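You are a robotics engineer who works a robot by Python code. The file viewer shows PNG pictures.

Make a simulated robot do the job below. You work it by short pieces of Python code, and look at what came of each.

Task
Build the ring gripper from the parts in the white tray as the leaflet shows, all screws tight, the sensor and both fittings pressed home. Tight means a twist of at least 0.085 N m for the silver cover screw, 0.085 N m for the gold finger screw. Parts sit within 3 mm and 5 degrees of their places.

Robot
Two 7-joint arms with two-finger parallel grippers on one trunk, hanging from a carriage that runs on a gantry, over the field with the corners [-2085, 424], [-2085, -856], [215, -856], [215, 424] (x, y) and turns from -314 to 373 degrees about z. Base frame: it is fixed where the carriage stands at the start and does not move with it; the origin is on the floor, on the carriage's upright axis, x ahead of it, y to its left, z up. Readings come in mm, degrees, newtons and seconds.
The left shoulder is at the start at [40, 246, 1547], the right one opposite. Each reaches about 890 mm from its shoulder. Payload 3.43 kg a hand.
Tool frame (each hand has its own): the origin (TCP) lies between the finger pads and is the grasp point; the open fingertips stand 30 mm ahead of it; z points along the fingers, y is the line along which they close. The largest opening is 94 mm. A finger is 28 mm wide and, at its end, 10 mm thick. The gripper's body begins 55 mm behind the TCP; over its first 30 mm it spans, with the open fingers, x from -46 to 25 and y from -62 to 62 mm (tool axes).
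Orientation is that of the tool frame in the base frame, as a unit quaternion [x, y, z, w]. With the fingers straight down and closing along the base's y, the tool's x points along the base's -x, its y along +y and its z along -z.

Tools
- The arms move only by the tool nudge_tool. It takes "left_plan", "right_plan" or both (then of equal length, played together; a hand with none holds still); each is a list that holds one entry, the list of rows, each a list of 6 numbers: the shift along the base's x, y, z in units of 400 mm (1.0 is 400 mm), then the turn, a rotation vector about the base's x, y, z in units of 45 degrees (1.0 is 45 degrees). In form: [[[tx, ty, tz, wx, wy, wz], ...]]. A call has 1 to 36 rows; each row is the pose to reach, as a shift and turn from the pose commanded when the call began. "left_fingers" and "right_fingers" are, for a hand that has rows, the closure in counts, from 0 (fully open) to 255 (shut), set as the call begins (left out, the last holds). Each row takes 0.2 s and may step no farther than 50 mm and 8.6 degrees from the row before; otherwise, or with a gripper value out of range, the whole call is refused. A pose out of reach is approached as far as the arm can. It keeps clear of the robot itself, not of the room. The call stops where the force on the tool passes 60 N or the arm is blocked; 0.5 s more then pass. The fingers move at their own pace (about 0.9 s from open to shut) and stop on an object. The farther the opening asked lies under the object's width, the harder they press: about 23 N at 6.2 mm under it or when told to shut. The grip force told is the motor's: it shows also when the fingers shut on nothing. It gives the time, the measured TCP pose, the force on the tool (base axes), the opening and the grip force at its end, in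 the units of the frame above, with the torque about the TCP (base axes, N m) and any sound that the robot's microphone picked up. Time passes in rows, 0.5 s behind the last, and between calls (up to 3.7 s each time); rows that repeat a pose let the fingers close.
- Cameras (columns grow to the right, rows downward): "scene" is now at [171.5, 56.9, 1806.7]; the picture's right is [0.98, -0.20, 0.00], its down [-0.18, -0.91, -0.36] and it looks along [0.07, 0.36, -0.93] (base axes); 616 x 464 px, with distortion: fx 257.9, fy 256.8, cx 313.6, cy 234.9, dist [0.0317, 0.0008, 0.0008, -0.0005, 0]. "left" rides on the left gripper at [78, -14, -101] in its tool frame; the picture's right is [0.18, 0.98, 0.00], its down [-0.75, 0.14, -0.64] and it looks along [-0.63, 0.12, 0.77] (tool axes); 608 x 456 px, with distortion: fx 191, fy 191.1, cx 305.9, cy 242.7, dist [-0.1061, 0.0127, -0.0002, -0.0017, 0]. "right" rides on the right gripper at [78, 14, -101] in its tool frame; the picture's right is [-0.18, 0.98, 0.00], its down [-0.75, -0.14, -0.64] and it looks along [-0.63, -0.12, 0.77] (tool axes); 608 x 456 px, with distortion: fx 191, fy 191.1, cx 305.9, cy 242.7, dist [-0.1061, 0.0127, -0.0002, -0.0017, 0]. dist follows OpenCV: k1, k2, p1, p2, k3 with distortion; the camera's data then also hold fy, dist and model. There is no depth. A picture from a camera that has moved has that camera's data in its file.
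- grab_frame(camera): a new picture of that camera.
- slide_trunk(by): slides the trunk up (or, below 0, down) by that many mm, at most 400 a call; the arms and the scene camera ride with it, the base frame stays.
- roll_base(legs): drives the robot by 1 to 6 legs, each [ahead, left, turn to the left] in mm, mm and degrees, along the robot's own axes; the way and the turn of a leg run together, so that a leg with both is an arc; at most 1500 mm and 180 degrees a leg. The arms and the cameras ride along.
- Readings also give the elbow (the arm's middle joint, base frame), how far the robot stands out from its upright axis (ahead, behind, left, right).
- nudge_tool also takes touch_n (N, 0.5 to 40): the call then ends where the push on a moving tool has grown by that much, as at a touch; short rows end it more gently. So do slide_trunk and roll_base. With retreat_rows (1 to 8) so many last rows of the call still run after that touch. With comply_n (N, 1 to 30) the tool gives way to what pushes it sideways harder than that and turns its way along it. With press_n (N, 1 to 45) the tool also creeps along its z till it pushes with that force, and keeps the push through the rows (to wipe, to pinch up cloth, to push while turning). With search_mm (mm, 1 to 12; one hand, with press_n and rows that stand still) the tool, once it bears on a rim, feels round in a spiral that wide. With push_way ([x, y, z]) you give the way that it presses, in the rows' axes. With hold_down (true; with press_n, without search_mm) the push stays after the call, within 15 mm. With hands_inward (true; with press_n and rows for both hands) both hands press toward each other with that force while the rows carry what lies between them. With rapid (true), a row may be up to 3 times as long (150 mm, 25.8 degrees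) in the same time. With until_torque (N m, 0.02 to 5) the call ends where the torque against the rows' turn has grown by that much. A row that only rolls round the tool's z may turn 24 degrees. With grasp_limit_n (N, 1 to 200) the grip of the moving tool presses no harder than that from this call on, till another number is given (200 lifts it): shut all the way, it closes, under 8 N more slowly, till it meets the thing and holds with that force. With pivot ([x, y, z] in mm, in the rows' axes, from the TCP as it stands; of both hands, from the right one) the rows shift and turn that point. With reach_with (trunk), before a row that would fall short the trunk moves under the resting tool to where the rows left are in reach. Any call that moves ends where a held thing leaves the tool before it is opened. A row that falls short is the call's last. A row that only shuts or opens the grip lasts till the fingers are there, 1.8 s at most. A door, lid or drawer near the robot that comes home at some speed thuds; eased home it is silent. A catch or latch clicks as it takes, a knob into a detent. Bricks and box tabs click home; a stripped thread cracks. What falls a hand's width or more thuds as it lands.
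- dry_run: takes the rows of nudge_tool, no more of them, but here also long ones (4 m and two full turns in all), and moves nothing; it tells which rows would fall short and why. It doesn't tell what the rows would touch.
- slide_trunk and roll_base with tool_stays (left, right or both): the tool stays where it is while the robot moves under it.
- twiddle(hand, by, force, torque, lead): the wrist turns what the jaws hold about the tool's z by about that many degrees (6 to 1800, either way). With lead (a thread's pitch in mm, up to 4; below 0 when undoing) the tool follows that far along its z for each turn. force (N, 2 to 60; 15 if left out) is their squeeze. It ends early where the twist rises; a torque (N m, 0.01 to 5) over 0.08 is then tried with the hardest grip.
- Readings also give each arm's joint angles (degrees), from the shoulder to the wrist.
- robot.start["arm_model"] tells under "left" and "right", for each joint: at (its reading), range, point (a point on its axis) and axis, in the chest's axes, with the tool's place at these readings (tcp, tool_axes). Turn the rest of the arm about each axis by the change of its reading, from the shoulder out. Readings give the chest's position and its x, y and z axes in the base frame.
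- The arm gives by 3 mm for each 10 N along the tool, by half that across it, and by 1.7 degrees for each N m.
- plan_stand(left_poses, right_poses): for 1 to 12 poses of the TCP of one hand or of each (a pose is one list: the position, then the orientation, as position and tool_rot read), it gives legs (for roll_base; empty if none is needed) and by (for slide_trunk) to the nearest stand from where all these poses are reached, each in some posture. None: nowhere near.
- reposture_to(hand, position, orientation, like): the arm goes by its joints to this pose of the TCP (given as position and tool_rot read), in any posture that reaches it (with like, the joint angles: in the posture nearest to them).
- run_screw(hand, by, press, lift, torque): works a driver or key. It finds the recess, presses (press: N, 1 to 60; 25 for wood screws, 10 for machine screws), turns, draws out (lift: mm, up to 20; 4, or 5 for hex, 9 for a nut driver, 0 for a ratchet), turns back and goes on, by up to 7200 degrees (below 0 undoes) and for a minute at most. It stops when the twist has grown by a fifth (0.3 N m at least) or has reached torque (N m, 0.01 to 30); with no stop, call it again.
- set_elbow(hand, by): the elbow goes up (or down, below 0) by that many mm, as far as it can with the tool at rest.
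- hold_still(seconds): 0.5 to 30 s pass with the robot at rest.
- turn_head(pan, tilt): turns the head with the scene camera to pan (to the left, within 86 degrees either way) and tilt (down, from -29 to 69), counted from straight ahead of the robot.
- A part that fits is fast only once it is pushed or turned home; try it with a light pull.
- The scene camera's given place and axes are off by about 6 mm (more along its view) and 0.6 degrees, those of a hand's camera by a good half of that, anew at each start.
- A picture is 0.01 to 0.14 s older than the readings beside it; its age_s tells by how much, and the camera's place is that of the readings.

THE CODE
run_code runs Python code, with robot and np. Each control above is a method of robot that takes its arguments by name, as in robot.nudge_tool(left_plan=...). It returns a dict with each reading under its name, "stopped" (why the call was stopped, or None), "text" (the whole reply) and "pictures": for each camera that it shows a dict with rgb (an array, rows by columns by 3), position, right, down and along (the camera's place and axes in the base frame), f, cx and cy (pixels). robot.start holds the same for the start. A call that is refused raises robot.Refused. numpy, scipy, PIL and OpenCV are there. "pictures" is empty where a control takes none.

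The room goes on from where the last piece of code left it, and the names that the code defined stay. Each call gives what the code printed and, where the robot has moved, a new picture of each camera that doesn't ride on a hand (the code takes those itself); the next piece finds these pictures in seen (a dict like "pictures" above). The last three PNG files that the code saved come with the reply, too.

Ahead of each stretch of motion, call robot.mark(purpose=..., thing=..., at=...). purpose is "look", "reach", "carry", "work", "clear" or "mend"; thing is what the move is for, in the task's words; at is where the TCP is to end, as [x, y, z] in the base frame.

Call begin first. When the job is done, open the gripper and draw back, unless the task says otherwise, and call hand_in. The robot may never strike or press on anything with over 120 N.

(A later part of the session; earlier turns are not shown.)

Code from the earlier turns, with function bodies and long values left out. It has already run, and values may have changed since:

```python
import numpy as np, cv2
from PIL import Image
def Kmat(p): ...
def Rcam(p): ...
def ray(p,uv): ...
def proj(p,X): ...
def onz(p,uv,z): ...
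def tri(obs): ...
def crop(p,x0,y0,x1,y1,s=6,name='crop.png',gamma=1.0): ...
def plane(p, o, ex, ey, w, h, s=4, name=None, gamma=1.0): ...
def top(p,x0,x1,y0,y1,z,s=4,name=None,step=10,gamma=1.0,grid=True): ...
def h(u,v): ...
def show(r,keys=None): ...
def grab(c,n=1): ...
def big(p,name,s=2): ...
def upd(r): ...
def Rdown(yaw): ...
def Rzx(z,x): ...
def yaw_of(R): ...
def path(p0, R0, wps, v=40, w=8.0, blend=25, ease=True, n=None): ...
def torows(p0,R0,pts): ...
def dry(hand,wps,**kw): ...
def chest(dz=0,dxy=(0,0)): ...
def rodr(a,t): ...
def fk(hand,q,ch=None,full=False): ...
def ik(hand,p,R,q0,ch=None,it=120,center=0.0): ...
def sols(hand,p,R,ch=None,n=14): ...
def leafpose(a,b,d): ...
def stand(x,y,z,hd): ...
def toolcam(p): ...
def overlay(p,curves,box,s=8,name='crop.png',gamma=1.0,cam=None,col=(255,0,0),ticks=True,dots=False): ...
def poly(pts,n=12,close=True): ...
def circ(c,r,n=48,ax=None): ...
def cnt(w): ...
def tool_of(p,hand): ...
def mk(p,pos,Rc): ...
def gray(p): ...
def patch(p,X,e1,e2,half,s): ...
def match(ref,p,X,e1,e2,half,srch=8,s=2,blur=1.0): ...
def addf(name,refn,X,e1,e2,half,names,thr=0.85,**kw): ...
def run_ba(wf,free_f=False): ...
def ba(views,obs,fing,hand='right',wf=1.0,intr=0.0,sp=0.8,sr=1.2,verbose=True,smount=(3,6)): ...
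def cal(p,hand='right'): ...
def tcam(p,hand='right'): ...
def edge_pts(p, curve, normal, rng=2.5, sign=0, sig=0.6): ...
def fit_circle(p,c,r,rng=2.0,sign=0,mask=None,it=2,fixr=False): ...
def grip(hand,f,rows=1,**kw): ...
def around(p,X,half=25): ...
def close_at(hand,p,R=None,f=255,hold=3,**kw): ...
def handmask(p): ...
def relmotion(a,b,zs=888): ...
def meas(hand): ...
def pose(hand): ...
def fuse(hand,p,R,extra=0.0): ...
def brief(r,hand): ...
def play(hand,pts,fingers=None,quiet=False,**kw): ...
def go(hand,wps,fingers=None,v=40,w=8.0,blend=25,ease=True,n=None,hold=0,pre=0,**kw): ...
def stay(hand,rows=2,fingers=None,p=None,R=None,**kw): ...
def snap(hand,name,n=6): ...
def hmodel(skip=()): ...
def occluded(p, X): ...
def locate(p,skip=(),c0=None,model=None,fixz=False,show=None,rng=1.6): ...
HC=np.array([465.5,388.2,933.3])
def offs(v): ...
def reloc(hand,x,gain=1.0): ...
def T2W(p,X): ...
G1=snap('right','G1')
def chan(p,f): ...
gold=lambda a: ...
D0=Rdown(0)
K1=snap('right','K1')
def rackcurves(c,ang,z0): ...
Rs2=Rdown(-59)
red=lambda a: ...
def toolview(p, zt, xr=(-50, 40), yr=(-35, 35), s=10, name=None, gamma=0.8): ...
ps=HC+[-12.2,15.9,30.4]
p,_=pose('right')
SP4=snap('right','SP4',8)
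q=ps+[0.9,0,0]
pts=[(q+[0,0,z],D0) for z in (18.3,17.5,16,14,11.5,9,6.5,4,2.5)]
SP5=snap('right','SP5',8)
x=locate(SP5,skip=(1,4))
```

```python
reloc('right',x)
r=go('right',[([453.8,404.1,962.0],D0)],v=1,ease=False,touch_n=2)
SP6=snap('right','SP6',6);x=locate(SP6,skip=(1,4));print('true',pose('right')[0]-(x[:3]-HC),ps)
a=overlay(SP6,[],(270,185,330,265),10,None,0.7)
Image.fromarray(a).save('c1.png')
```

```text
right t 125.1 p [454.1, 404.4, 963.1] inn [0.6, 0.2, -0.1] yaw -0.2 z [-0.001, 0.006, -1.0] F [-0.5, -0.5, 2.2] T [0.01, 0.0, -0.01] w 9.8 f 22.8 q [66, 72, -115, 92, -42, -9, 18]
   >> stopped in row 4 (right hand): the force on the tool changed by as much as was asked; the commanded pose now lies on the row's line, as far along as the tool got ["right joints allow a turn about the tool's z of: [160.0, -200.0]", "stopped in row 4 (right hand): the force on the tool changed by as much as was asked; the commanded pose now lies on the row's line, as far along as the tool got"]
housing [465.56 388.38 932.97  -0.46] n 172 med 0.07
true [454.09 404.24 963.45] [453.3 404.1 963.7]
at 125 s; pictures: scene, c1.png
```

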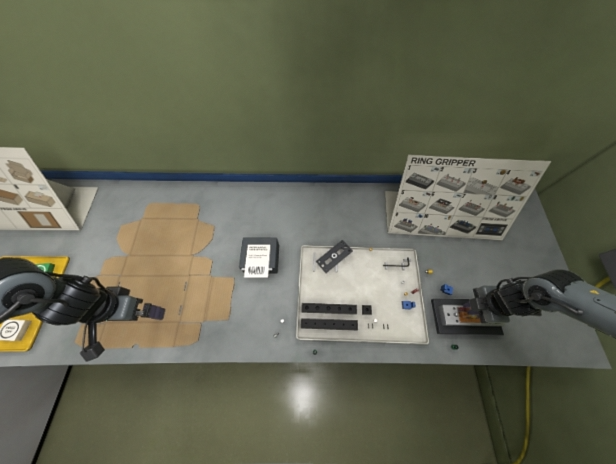

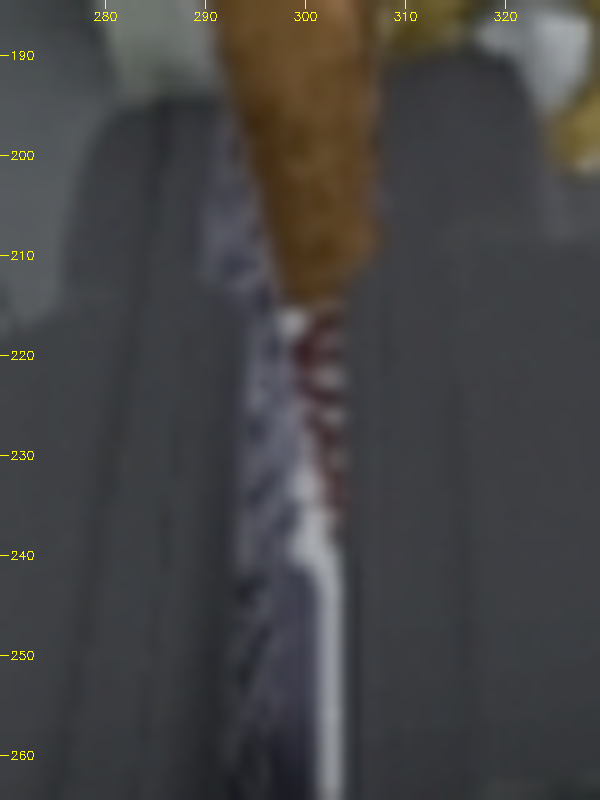

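```python
reloc('right',x)
robot.mark(purpose='clear',thing='first spring',at=[454.5,404.2,995])
p,_=pose('right')
pts=[(p+[0,0,0.6],D0)]*3+path(p+[0,0,0.6],D0,[(p+[0.6,0,22],D0),([425,420,1000],Rdown(4))],v=15,blend=5)
r=play('right',pts,fingers=cnt(17))
SP7=snap('right','SP7',8);x=locate(SP7,skip=(1,4));big(SP7,'right.png')
top(SP7,400,550,345,435,930,9,'t1.png',10,grid=False);
```

```text
right t 127.1 p [424.9, 420.0, 1000.2] inn [-0.5, 0.3, 1.3] yaw 4.1 z [0.003, -0.0, -1.0] F [0.7, -0.2, 0.8] T [-0.02, -0.01, 0.03] w 16.8 f 0.1 q [70, 72, -112, 98, -50, -12, 19]
   >> None ["right joints allow a turn about the tool's z of: [150.0, -190.0]"]
housing [465.64 387.81 932.8   -0.93] n 181 med 0.09
at 127 s; pictures: scene, right.png, t1.png
```

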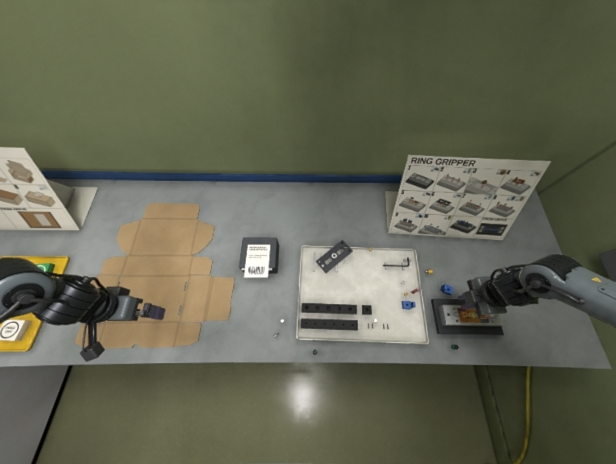

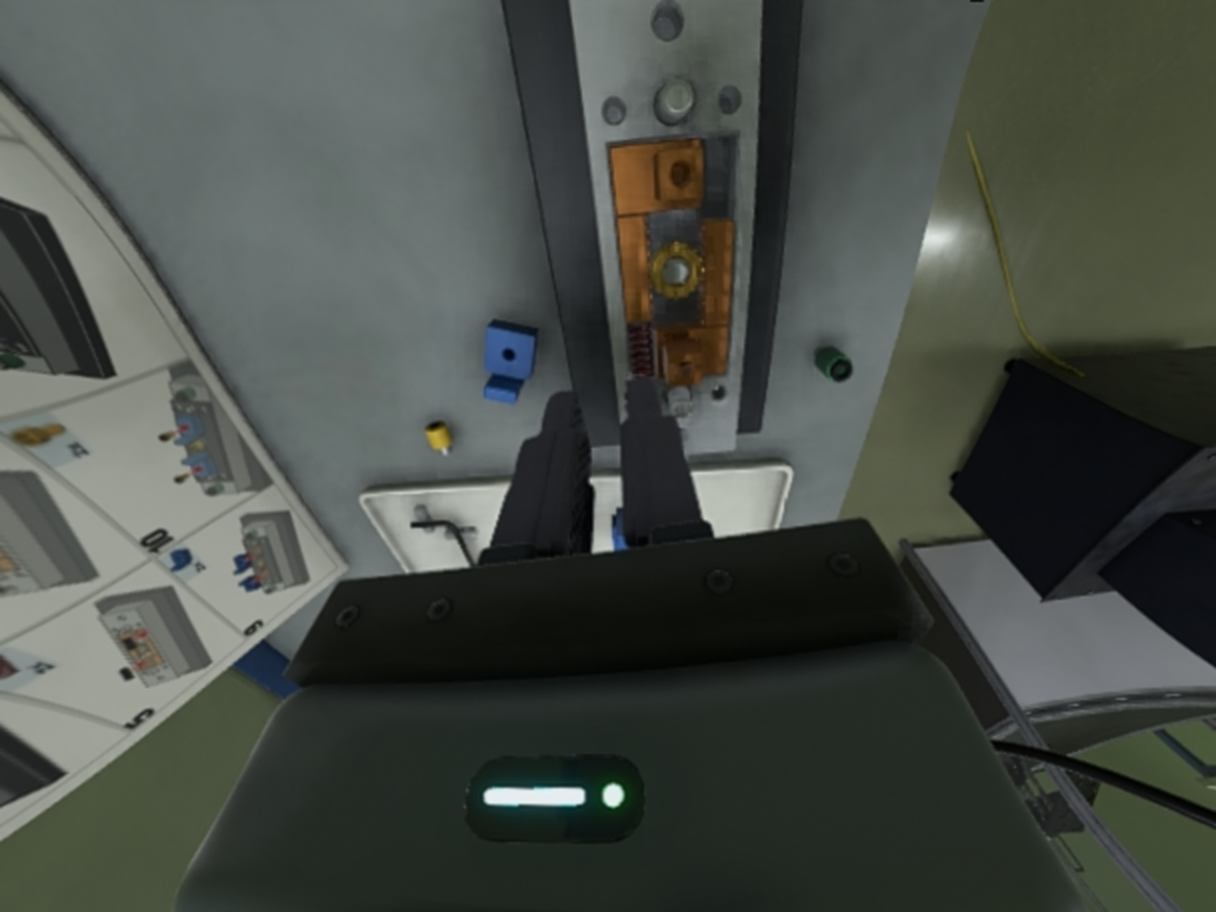

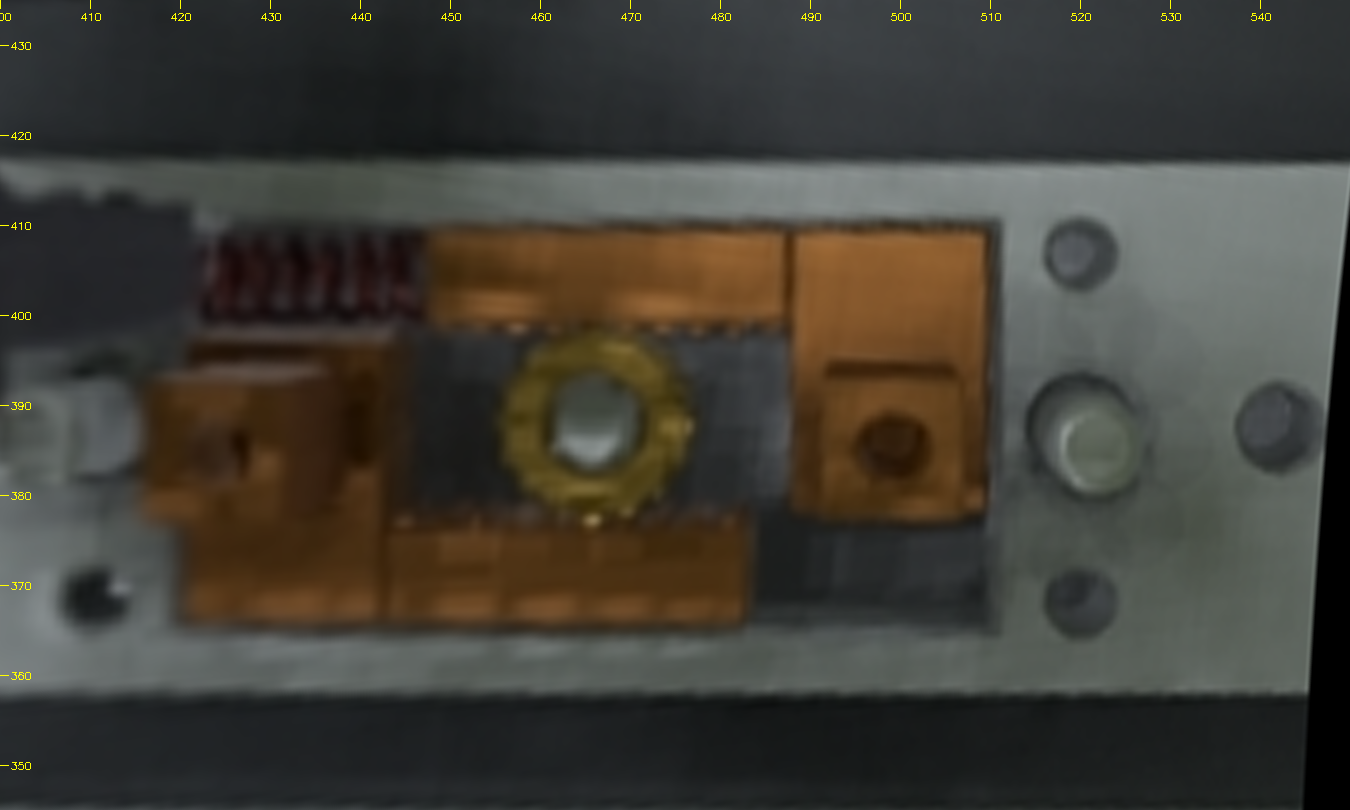

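```python
reloc('right',x,0.7)
Rs1=Rdown(22)
robot.mark(purpose='reach',thing='second spring',at=[297,460,916.5])
r=go('right',[([297,460,985],Rs1),([294,459,955],Rs1)],fingers=cnt(22),v=35,blend=20,hold=1)
SP8=snap('right','SP8',8);big(SP8,'right.png')
a=top(SP8,260,345,425,505,889,9,None,10,grid=True);b=top(SP8,260,345,425,505,902,9,None,10,grid=True)
Image.fromarray(np.hstack([a,b])).save('t1.png')
```

```text
right t 129.1 p [294.0, 458.6, 954.8] inn [-0.2, -2.1, -1.0] yaw 22.0 z [0.002, 0.0, -1.0] F [-0.6, 0.0, 0.1] T [0.04, 0.01, 0.01] w 21.7 f 0.0 q [67, 52, -113, 94, -49, -17, 16]
   >> None ["right joints allow a turn about the tool's z of: [170.0, -200.0]"]
at 129 s; pictures: scene, right.png, t1.png
```

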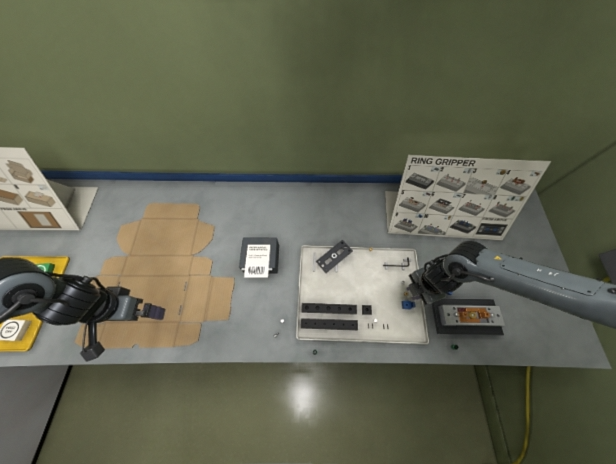

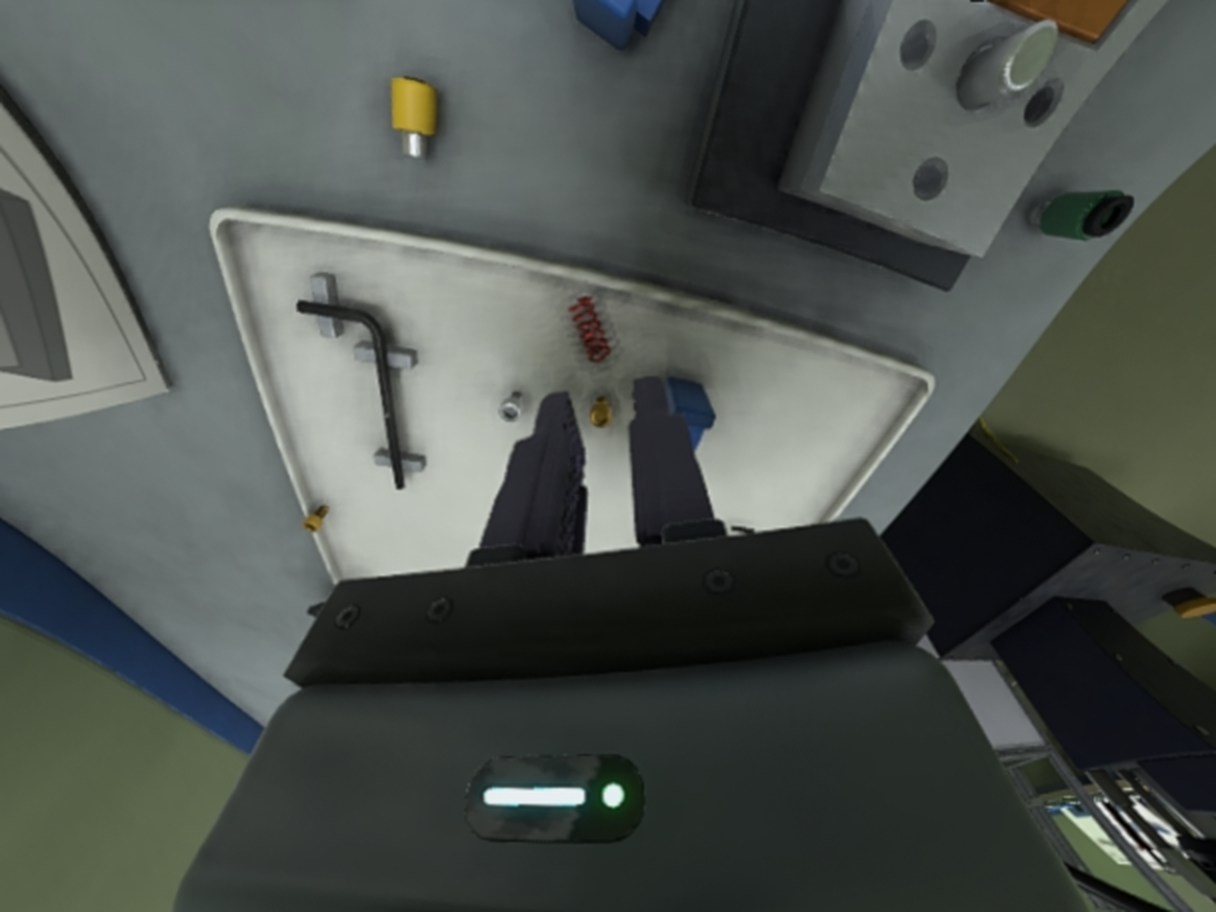

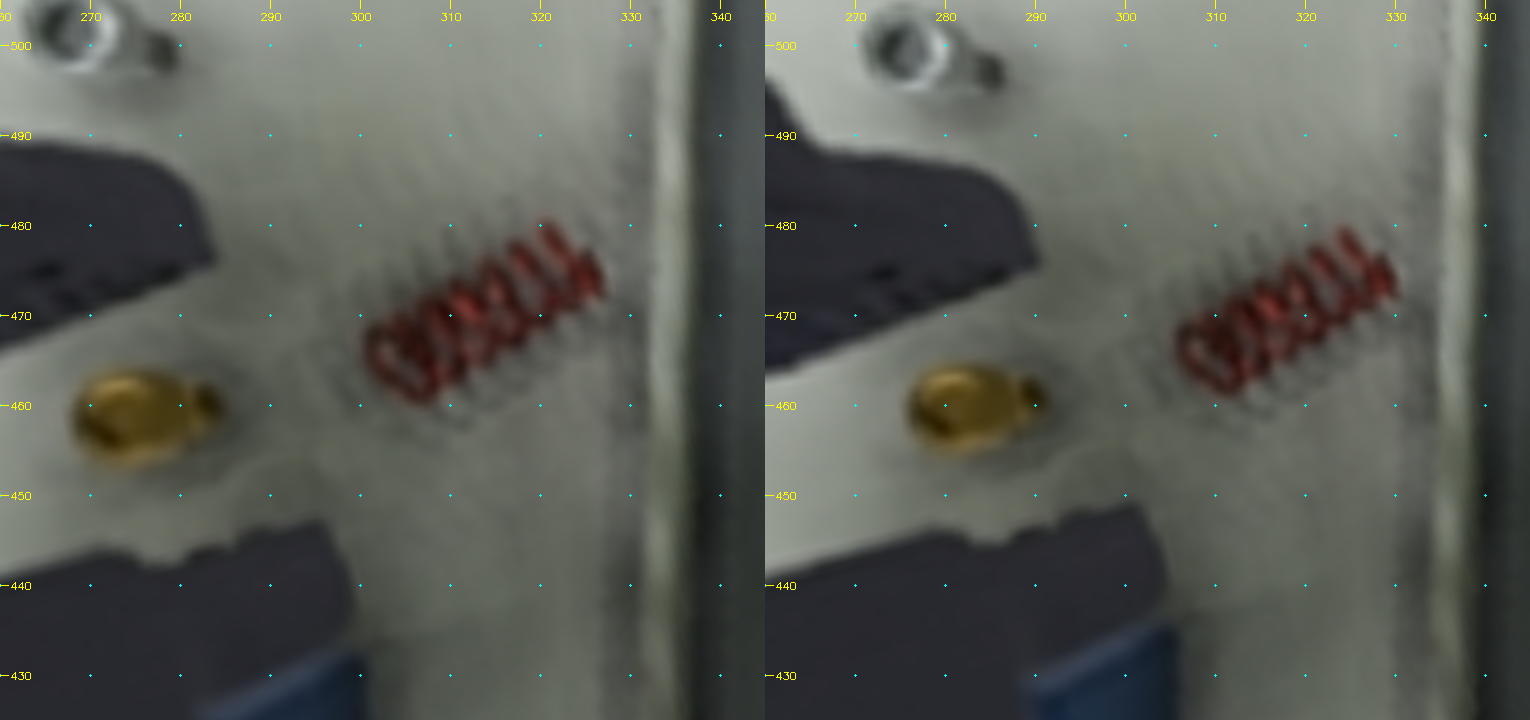

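```python
Rs1=Rdown(32.5)
r=go('right',[([303.4,463.6,937],Rs1)],fingers=cnt(17),v=15,hold=1)
SP9=snap('right','SP9',8)
a=toolview(SP9,889.2,(-40,40),(-30,30),12);b=toolview(SP9,902,(-40,40),(-30,30),12)
Image.fromarray(np.hstack([a,b])).save('t1.png')
```

```text
right t 130.3 p [303.3, 463.7, 937.0] inn [-0.5, 0.5, 0.0] yaw 32.6 z [0.001, -0.001, -1.0] F [0.2, 0.1, 0.1] T [0.0, 0.03, 0.01] w 16.6 f 0.0 q [66, 50, -115, 89, -46, -14, 4]
   >> None ["right joints allow a turn about the tool's z of: [180.0, -190.0]"]
at 130 s; pictures: scene, t1.png
```

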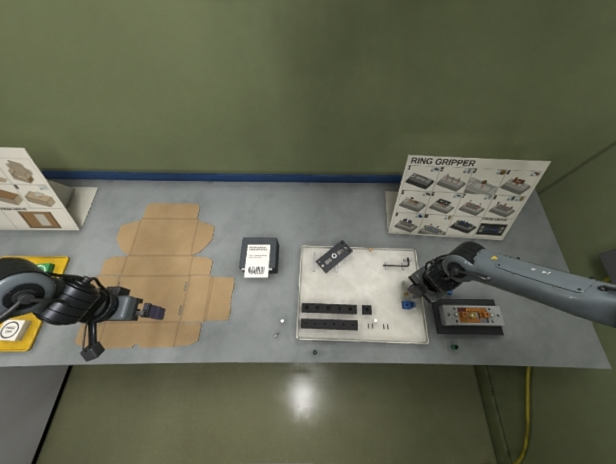

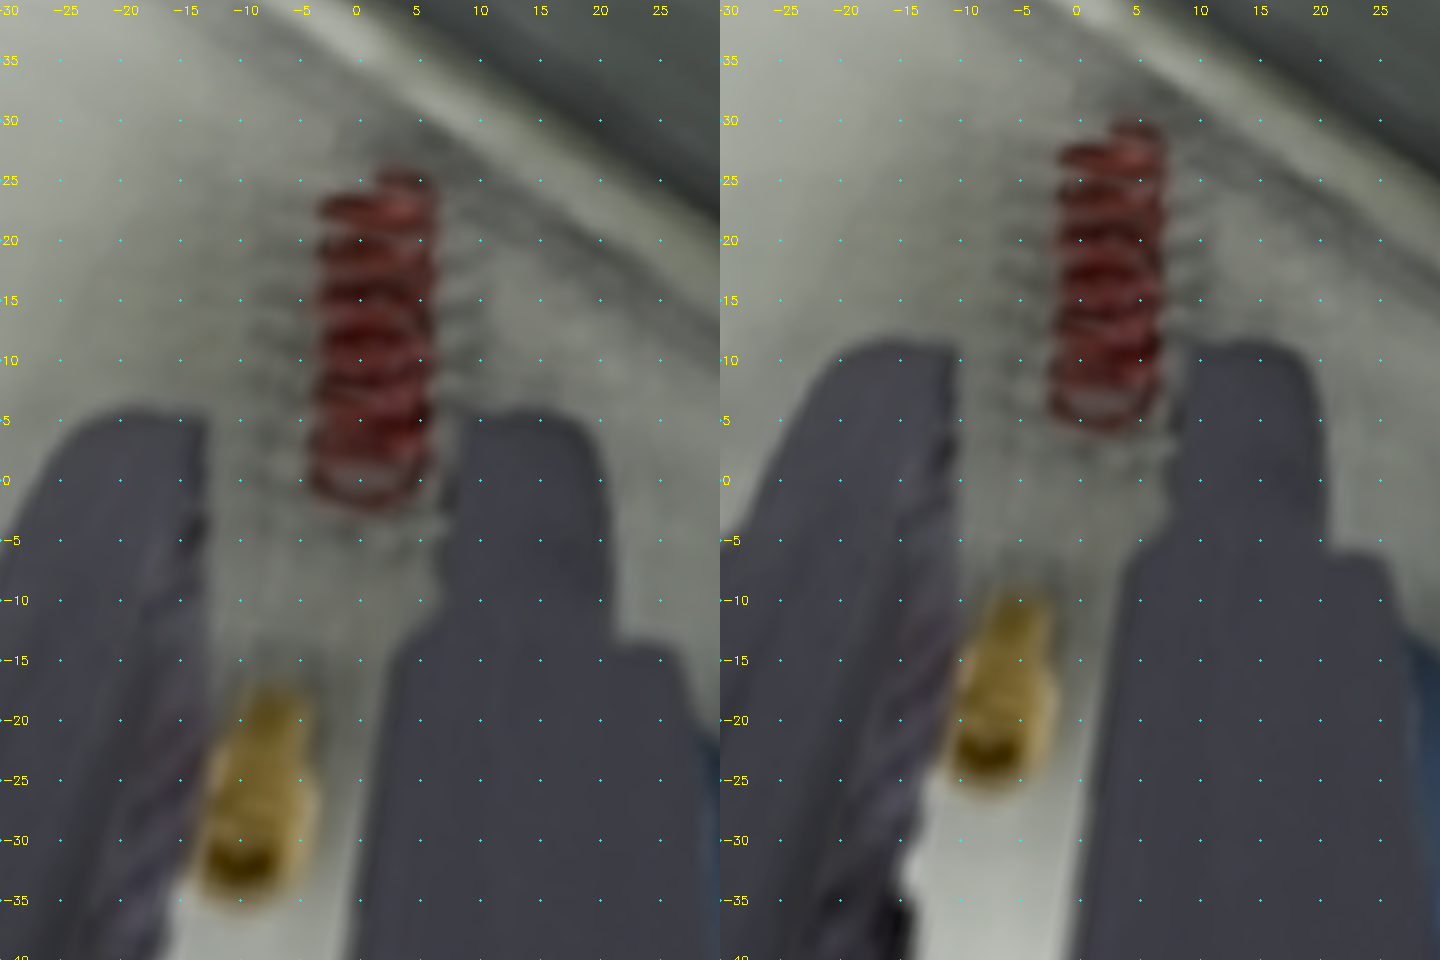

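```python
t,R=pose('right');q=t+R.apply([0.3,1.1,0]);q[2]=916.6
r=go('right',[(q,Rs1)],v=5,touch_n=3)
if not r['stopped']:
    r=stay('right',2,255)
    robot.mark(purpose='carry',thing='second spring',at=(q+[-3,12.5,0]).tolist())
    r=go('right',[(q+[-1.5,6,1],Rs1),(q+[-3,12.5,0],Rs1)],v=5)
SP10=snap('right','SP10',8)
toolview(SP10,889.2,(-40,40),(-30,30),12,'t1.png');
```

```text
right t 131.8 p [304.3, 462.8, 916.8] inn [0.9, -0.5, 1.0] yaw 32.5 z [0.001, -0.001, -1.0] F [0.1, -0.1, -0.3] T [-0.01, 0.01, -0.02] w 16.6 f 0.0 q [64, 49, -115, 86, -44, -14, 2]
   >> None ["right joints allow a turn about the tool's z of: [190.0, -190.0]"]
right t 132.8 p [304.4, 462.8, 916.9] inn [0.7, -0.4, 0.7] yaw 32.6 z [0.001, -0.001, -1.0] F [-0.1, 0.2, 0.0] T [-0.02, 0.01, 0.02] w 9.9 f 23.2 q [64, 49, -115, 86, -44, -14, 2]
   >> None ["right joints allow a turn about the tool's z of: [190.0, -190.0]"]
right t 134.1 p [301.1, 475.5, 916.5] inn [-0.4, 0.7, -0.4] yaw 32.5 z [0.001, -0.0, -1.0] F [0.0, -0.3, 2.6] T [0.01, -0.02, -0.02] w 9.9 f 23.1 q [65, 46, -116, 83, -44, -12, 3]
   >> None ["right joints allow a turn about the tool's z of: [190.0, -190.0]"]
at 134 s; pictures: scene, t1.png
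```

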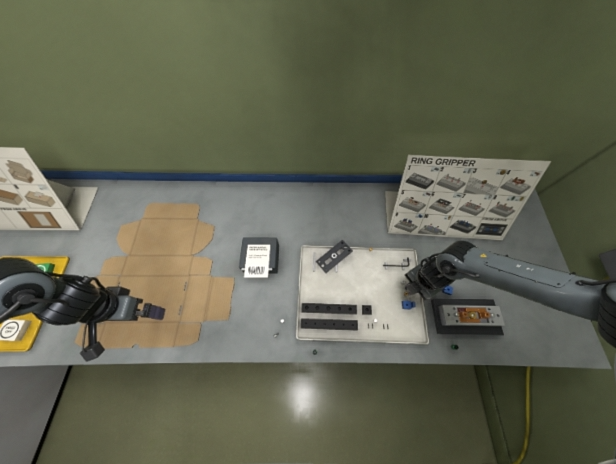

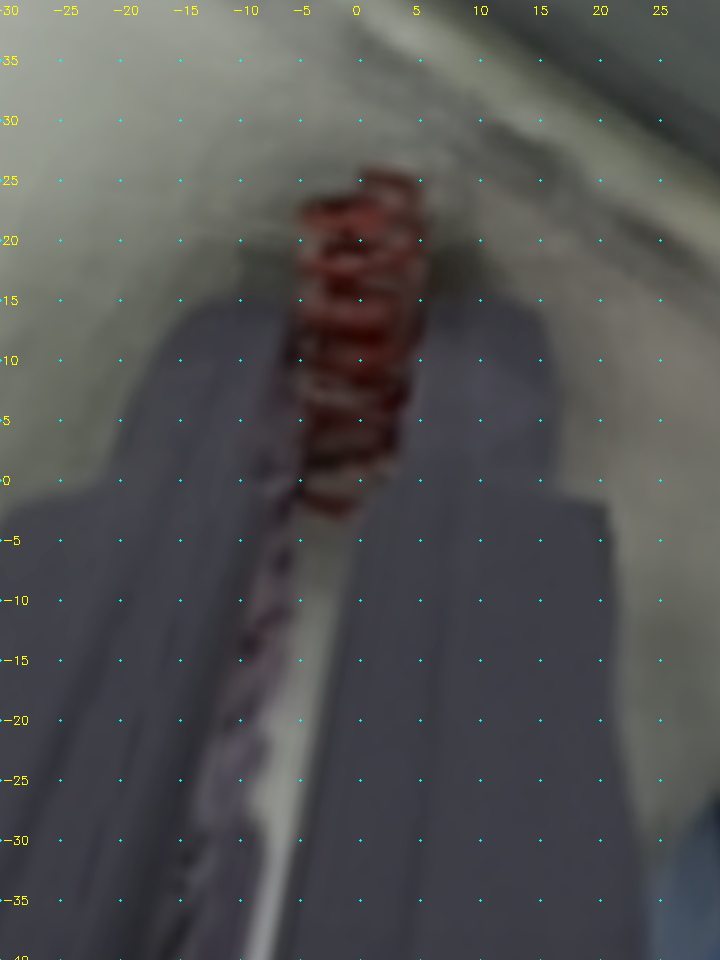

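```python
t,R=pose('right');q=t+[1,6,0.2]
r=go('right',[(q,Rs1)],v=4)
robot.mark(purpose='reach',thing='second spring',at=(q+R.apply([-7.2,0,0])).tolist())
t,R=pose('right')
pts=[(t,Rs1)]*2+[(t+R.apply([-d,0,0])+[0,0,0.2],Rs1) for d in(2.5,5.5,7.2)]
r=play('right',pts,fingers=cnt(15))
SP11=snap('right','SP11',8)
toolview(SP11,889.2,(-40,40),(-30,30),12,'t1.png');
```

```text
right t 135.0 p [302.0, 481.5, 916.6] inn [-0.5, -0.1, -1.0] yaw 32.5 z [0.001, -0.001, -1.0] F [1.2, -1.3, 4.2] T [-0.01, -0.13, -0.03] w 9.9 f 23.2 q [65, 46, -116, 82, -44, -12, 3]
   >> None ["right joints allow a turn about the tool's z of: [190.0, -190.0]"]
right t 136.7 p [296.0, 477.8, 916.8] inn [0.3, 1.3, 0.3] yaw 32.5 z [-0.001, -0.0, -1.0] F [-0.4, 0.3, 0.0] T [-0.02, -0.01, 0.0] w 14.6 f 0.0 q [65, 46, -116, 83, -44, -12, 3]
   >> None ["right joints allow a turn about the tool's z of: [190.0, -190.0]"]
at 137 s; pictures: scene, t1.png
```

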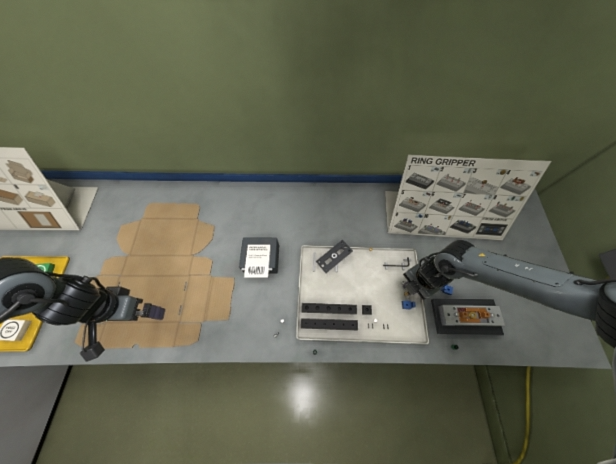

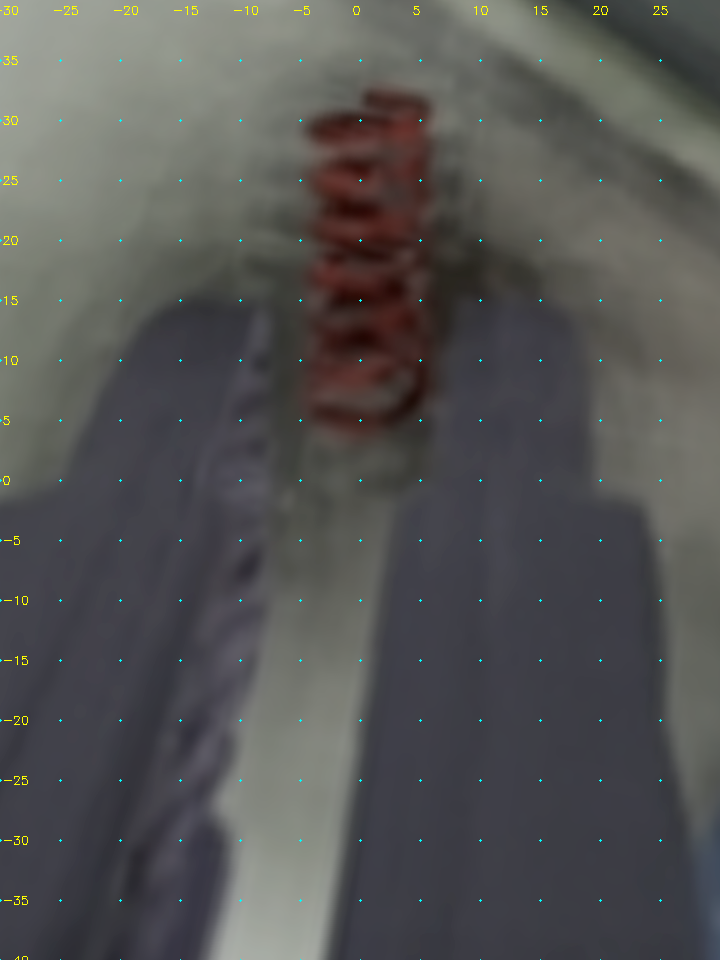

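```python
t,R=pose('right')
r=stay('right',3,255,p=t+R.apply([-0.8,0.4,0]))
SP12=snap('right','SP12',8);a=toolview(SP12,889.2,(-10,40),(-20,20),12)
ps=HC+[10.9,-15.8,30.4]
robot.mark(purpose='carry',thing='second spring',at=ps.tolist())
p,_=pose('right')
r=go('right',[(p+[0,0,80],Rs1),([ps[0],ps[1],1002],D0),([ps[0],ps[1],986],D0)],blend=20,hold=2,v=35)
SP13=snap('right','SP13',8);x=locate(SP13,skip=(1,4));print('true',pose('right')[0]-(x[:3]-HC),ps)
b=toolview(SP13,pose('right')[0][2]-27.4,(-10,40),(-20,20),12)
Image.fromarray(np.hstack([a,b])).save('t1.png')
```

```text
right t 137.9 p [295.6, 477.0, 916.9] inn [0.3, 0.0, 0.7] yaw 32.4 z [-0.001, -0.0, -1.0] F [-0.6, -0.8, -0.3] T [0.01, 0.03, 0.0] w 9.6 f 23.0 q [65, 46, -116, 83, -44, -12, 4]
   >> None ["right joints allow a turn about the tool's z of: [190.0, -190.0]"]
right t 140.6 p [476.6, 371.9, 986.5] inn [0.8, -1.8, 1.8] yaw 0.0 z [-0.002, -0.0, -1.0] F [-0.2, -0.3, -0.2] T [-0.04, -0.01, 0.04] w 9.6 f 23.4 q [66, 80, -113, 97, -44, -9, 14]
   >> None ["right joints allow a turn about the tool's z of: [160.0, -190.0]"]
housing [464.81 388.56 933.38  -0.67] n 143 med 0.10
true [477.32 371.52 986.42] [476.4 372.4 963.7]
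at 141 s; pictures: scene, t1.png
```

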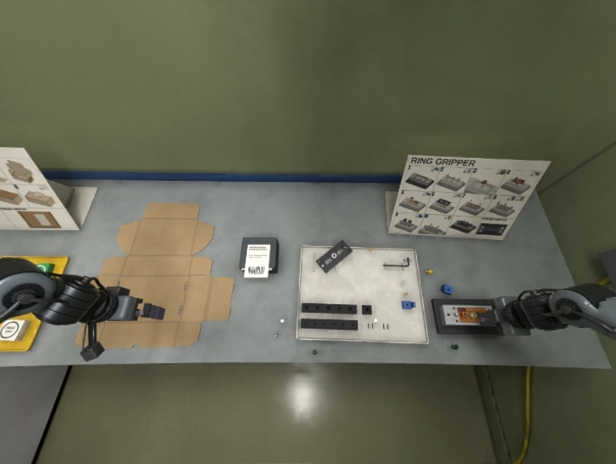

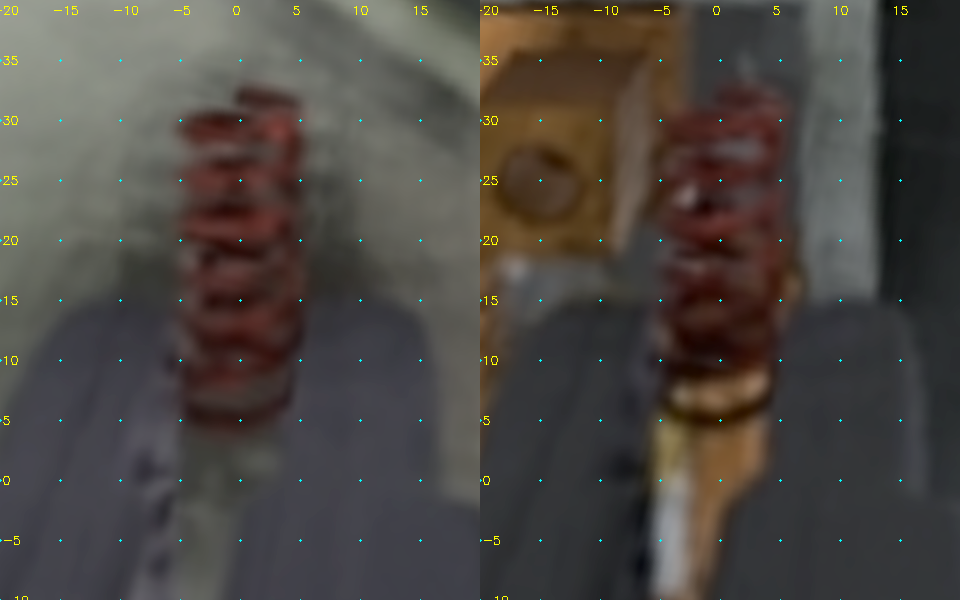

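```python
reloc('right',x)
q=ps+[-0.2,0,0]
pts=[(q+[0,0,z],D0) for z in (22,20,18,16,13.5,11,8.5,6,4,3)]
r=play('right',pts,touch_n=2.5)
SP14=snap('right','SP14',8);x=locate(SP14,skip=(1,4));print('true',pose('right')[0]-(x[:3]-HC),ps)
b=toolview(SP14,x[2],(-10,45),(-25,25),14,'t1.png')
```

```text
right t 142.9 p [476.2, 372.5, 966.7] inn [-0.4, 1.0, -0.4] yaw 0.0 z [-0.001, 0.0, -1.0] F [0.5, -0.1, -0.2] T [0.04, 0.02, 0.02] w 9.6 f 22.7 q [64, 77, -114, 94, -40, -8, 14]
   >> None ["right joints allow a turn about the tool's z of: [160.0, -190.0]"]
housing [465.91 386.98 933.8   -0.84] n 140 med 0.07
true [475.75 373.73 966.16] [476.4 372.4 963.7]
at 143 s; pictures: scene, t1.png
```

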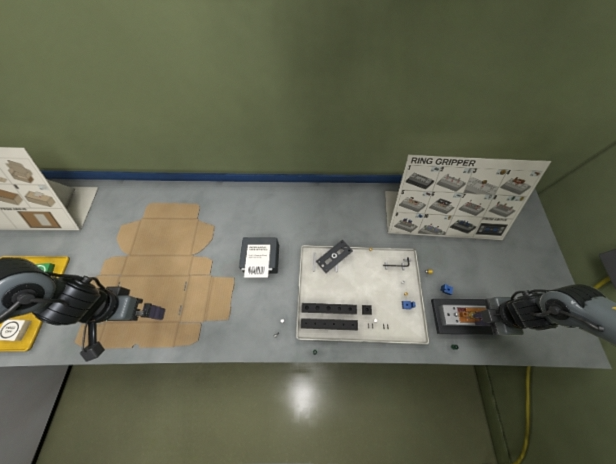

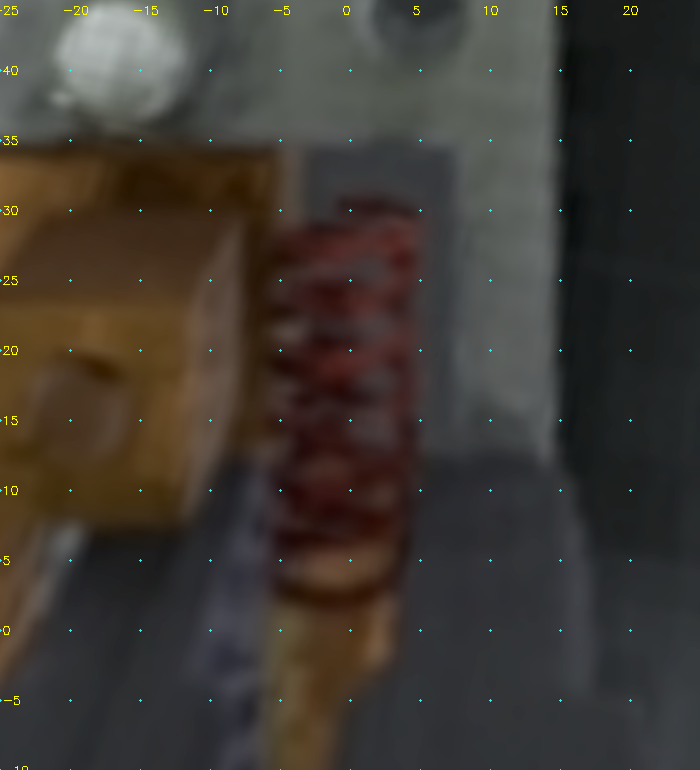

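```python
reloc('right',x)
q=ps+[0.5,0,0]
pts=[(q+[0,0,z],D0) for z in (2.5,2.3,1.3,0.3,-0.7,-1.7)]
r=play('right',pts,touch_n=2)
SP15=snap('right','SP15',8);x=locate(SP15,skip=(1,4));print('true',pose('right')[0]-(x[:3]-HC),ps)
b=toolview(SP15,x[2],(-10,45),(-25,25),14,'t1.png')
```

```text
right t 144.7 p [476.5, 371.7, 964.0] inn [0.1, -1.3, 0.4] yaw 0.0 z [0.001, 0.0, -1.0] F [-0.1, -0.4, 0.0] T [0.03, 0.01, 0.0] w 9.6 f 22.9 q [63, 77, -114, 94, -40, -9, 14]
   >> stopped in row 6 (right hand): the force on the tool changed by as much as was asked; the commanded pose now lies on the row's line, as far along as the tool got ["right joints allow a turn about the tool's z of: [160.0, -190.0]", "stopped in row 6 (right hand): the force on the tool changed by as much as was asked; the commanded pose now lies on the row's line, as far along as the tool got"]
housing [465.17 388.38 933.63  -1.73] n 143 med 0.09
true [476.85 371.52 963.64] [476.4 372.4 963.7]
at 145 s; pictures: scene, t1.png
```

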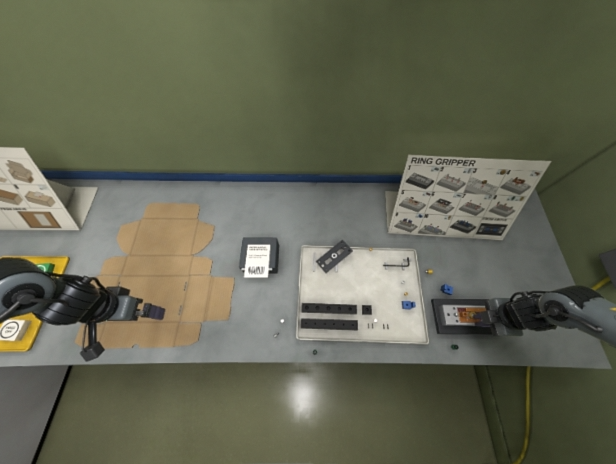

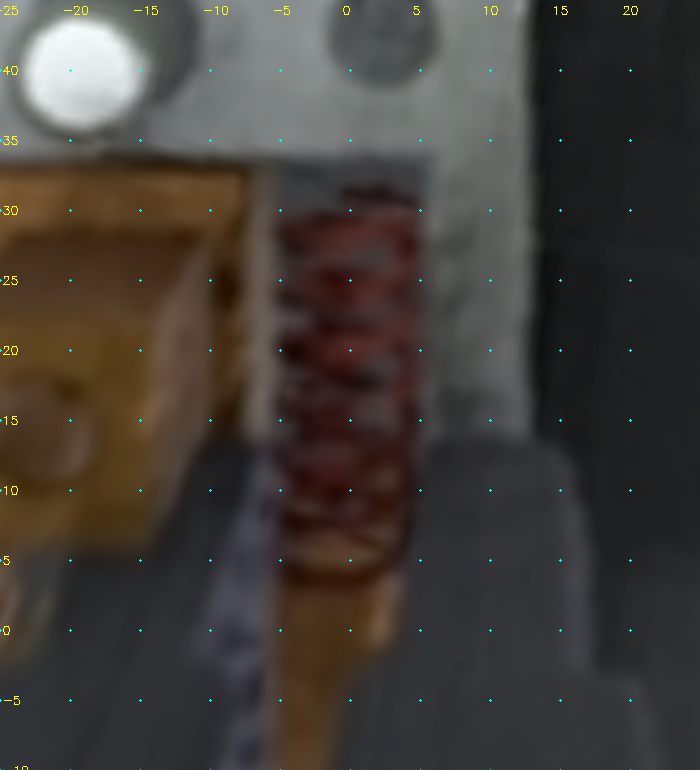

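```python
reloc('right',x)
robot.mark(purpose='clear',thing='second spring',at=[415,405,1003])
p,_=pose('right')
pts=[(p+[0,0.4,0.5],D0)]*3+path(p+[0,0.4,0.5],D0,[(p+[-0.8,0.4,24],D0),([415,405,1003],Rdown(3))],v=15,blend=5)
r=play('right',pts,fingers=cnt(17))
SP16=snap('right','SP16',8);x=locate(SP16,skip=(1,4))
top(SP16,400,550,345,435,930,9,'t1.png',10,grid=False,gamma=0.7)
overlay(G1,[],(360,15,540,230),6,'c1.png',0.5)
overlay(K1,[],(0,0,230,210),6,'c2.png',0.5);
```

```text
right t 147.2 p [414.9, 405.1, 1003.0] inn [-0.8, 0.5, -0.2] yaw 3.0 z [0.001, 0.001, -1.0] F [-0.6, 0.8, 0.2] T [-0.02, 0.01, -0.02] w 16.4 f 0.1 q [67, 74, -109, 102, -50, -14, 20]
   >> None ["right joints allow a turn about the tool's z of: [150.0, -200.0]"]
housing [465.86 387.64 933.65   0.83] n 160 med 0.09
at 147 s; pictures: scene, t1.png, c1.png, c2.png
```

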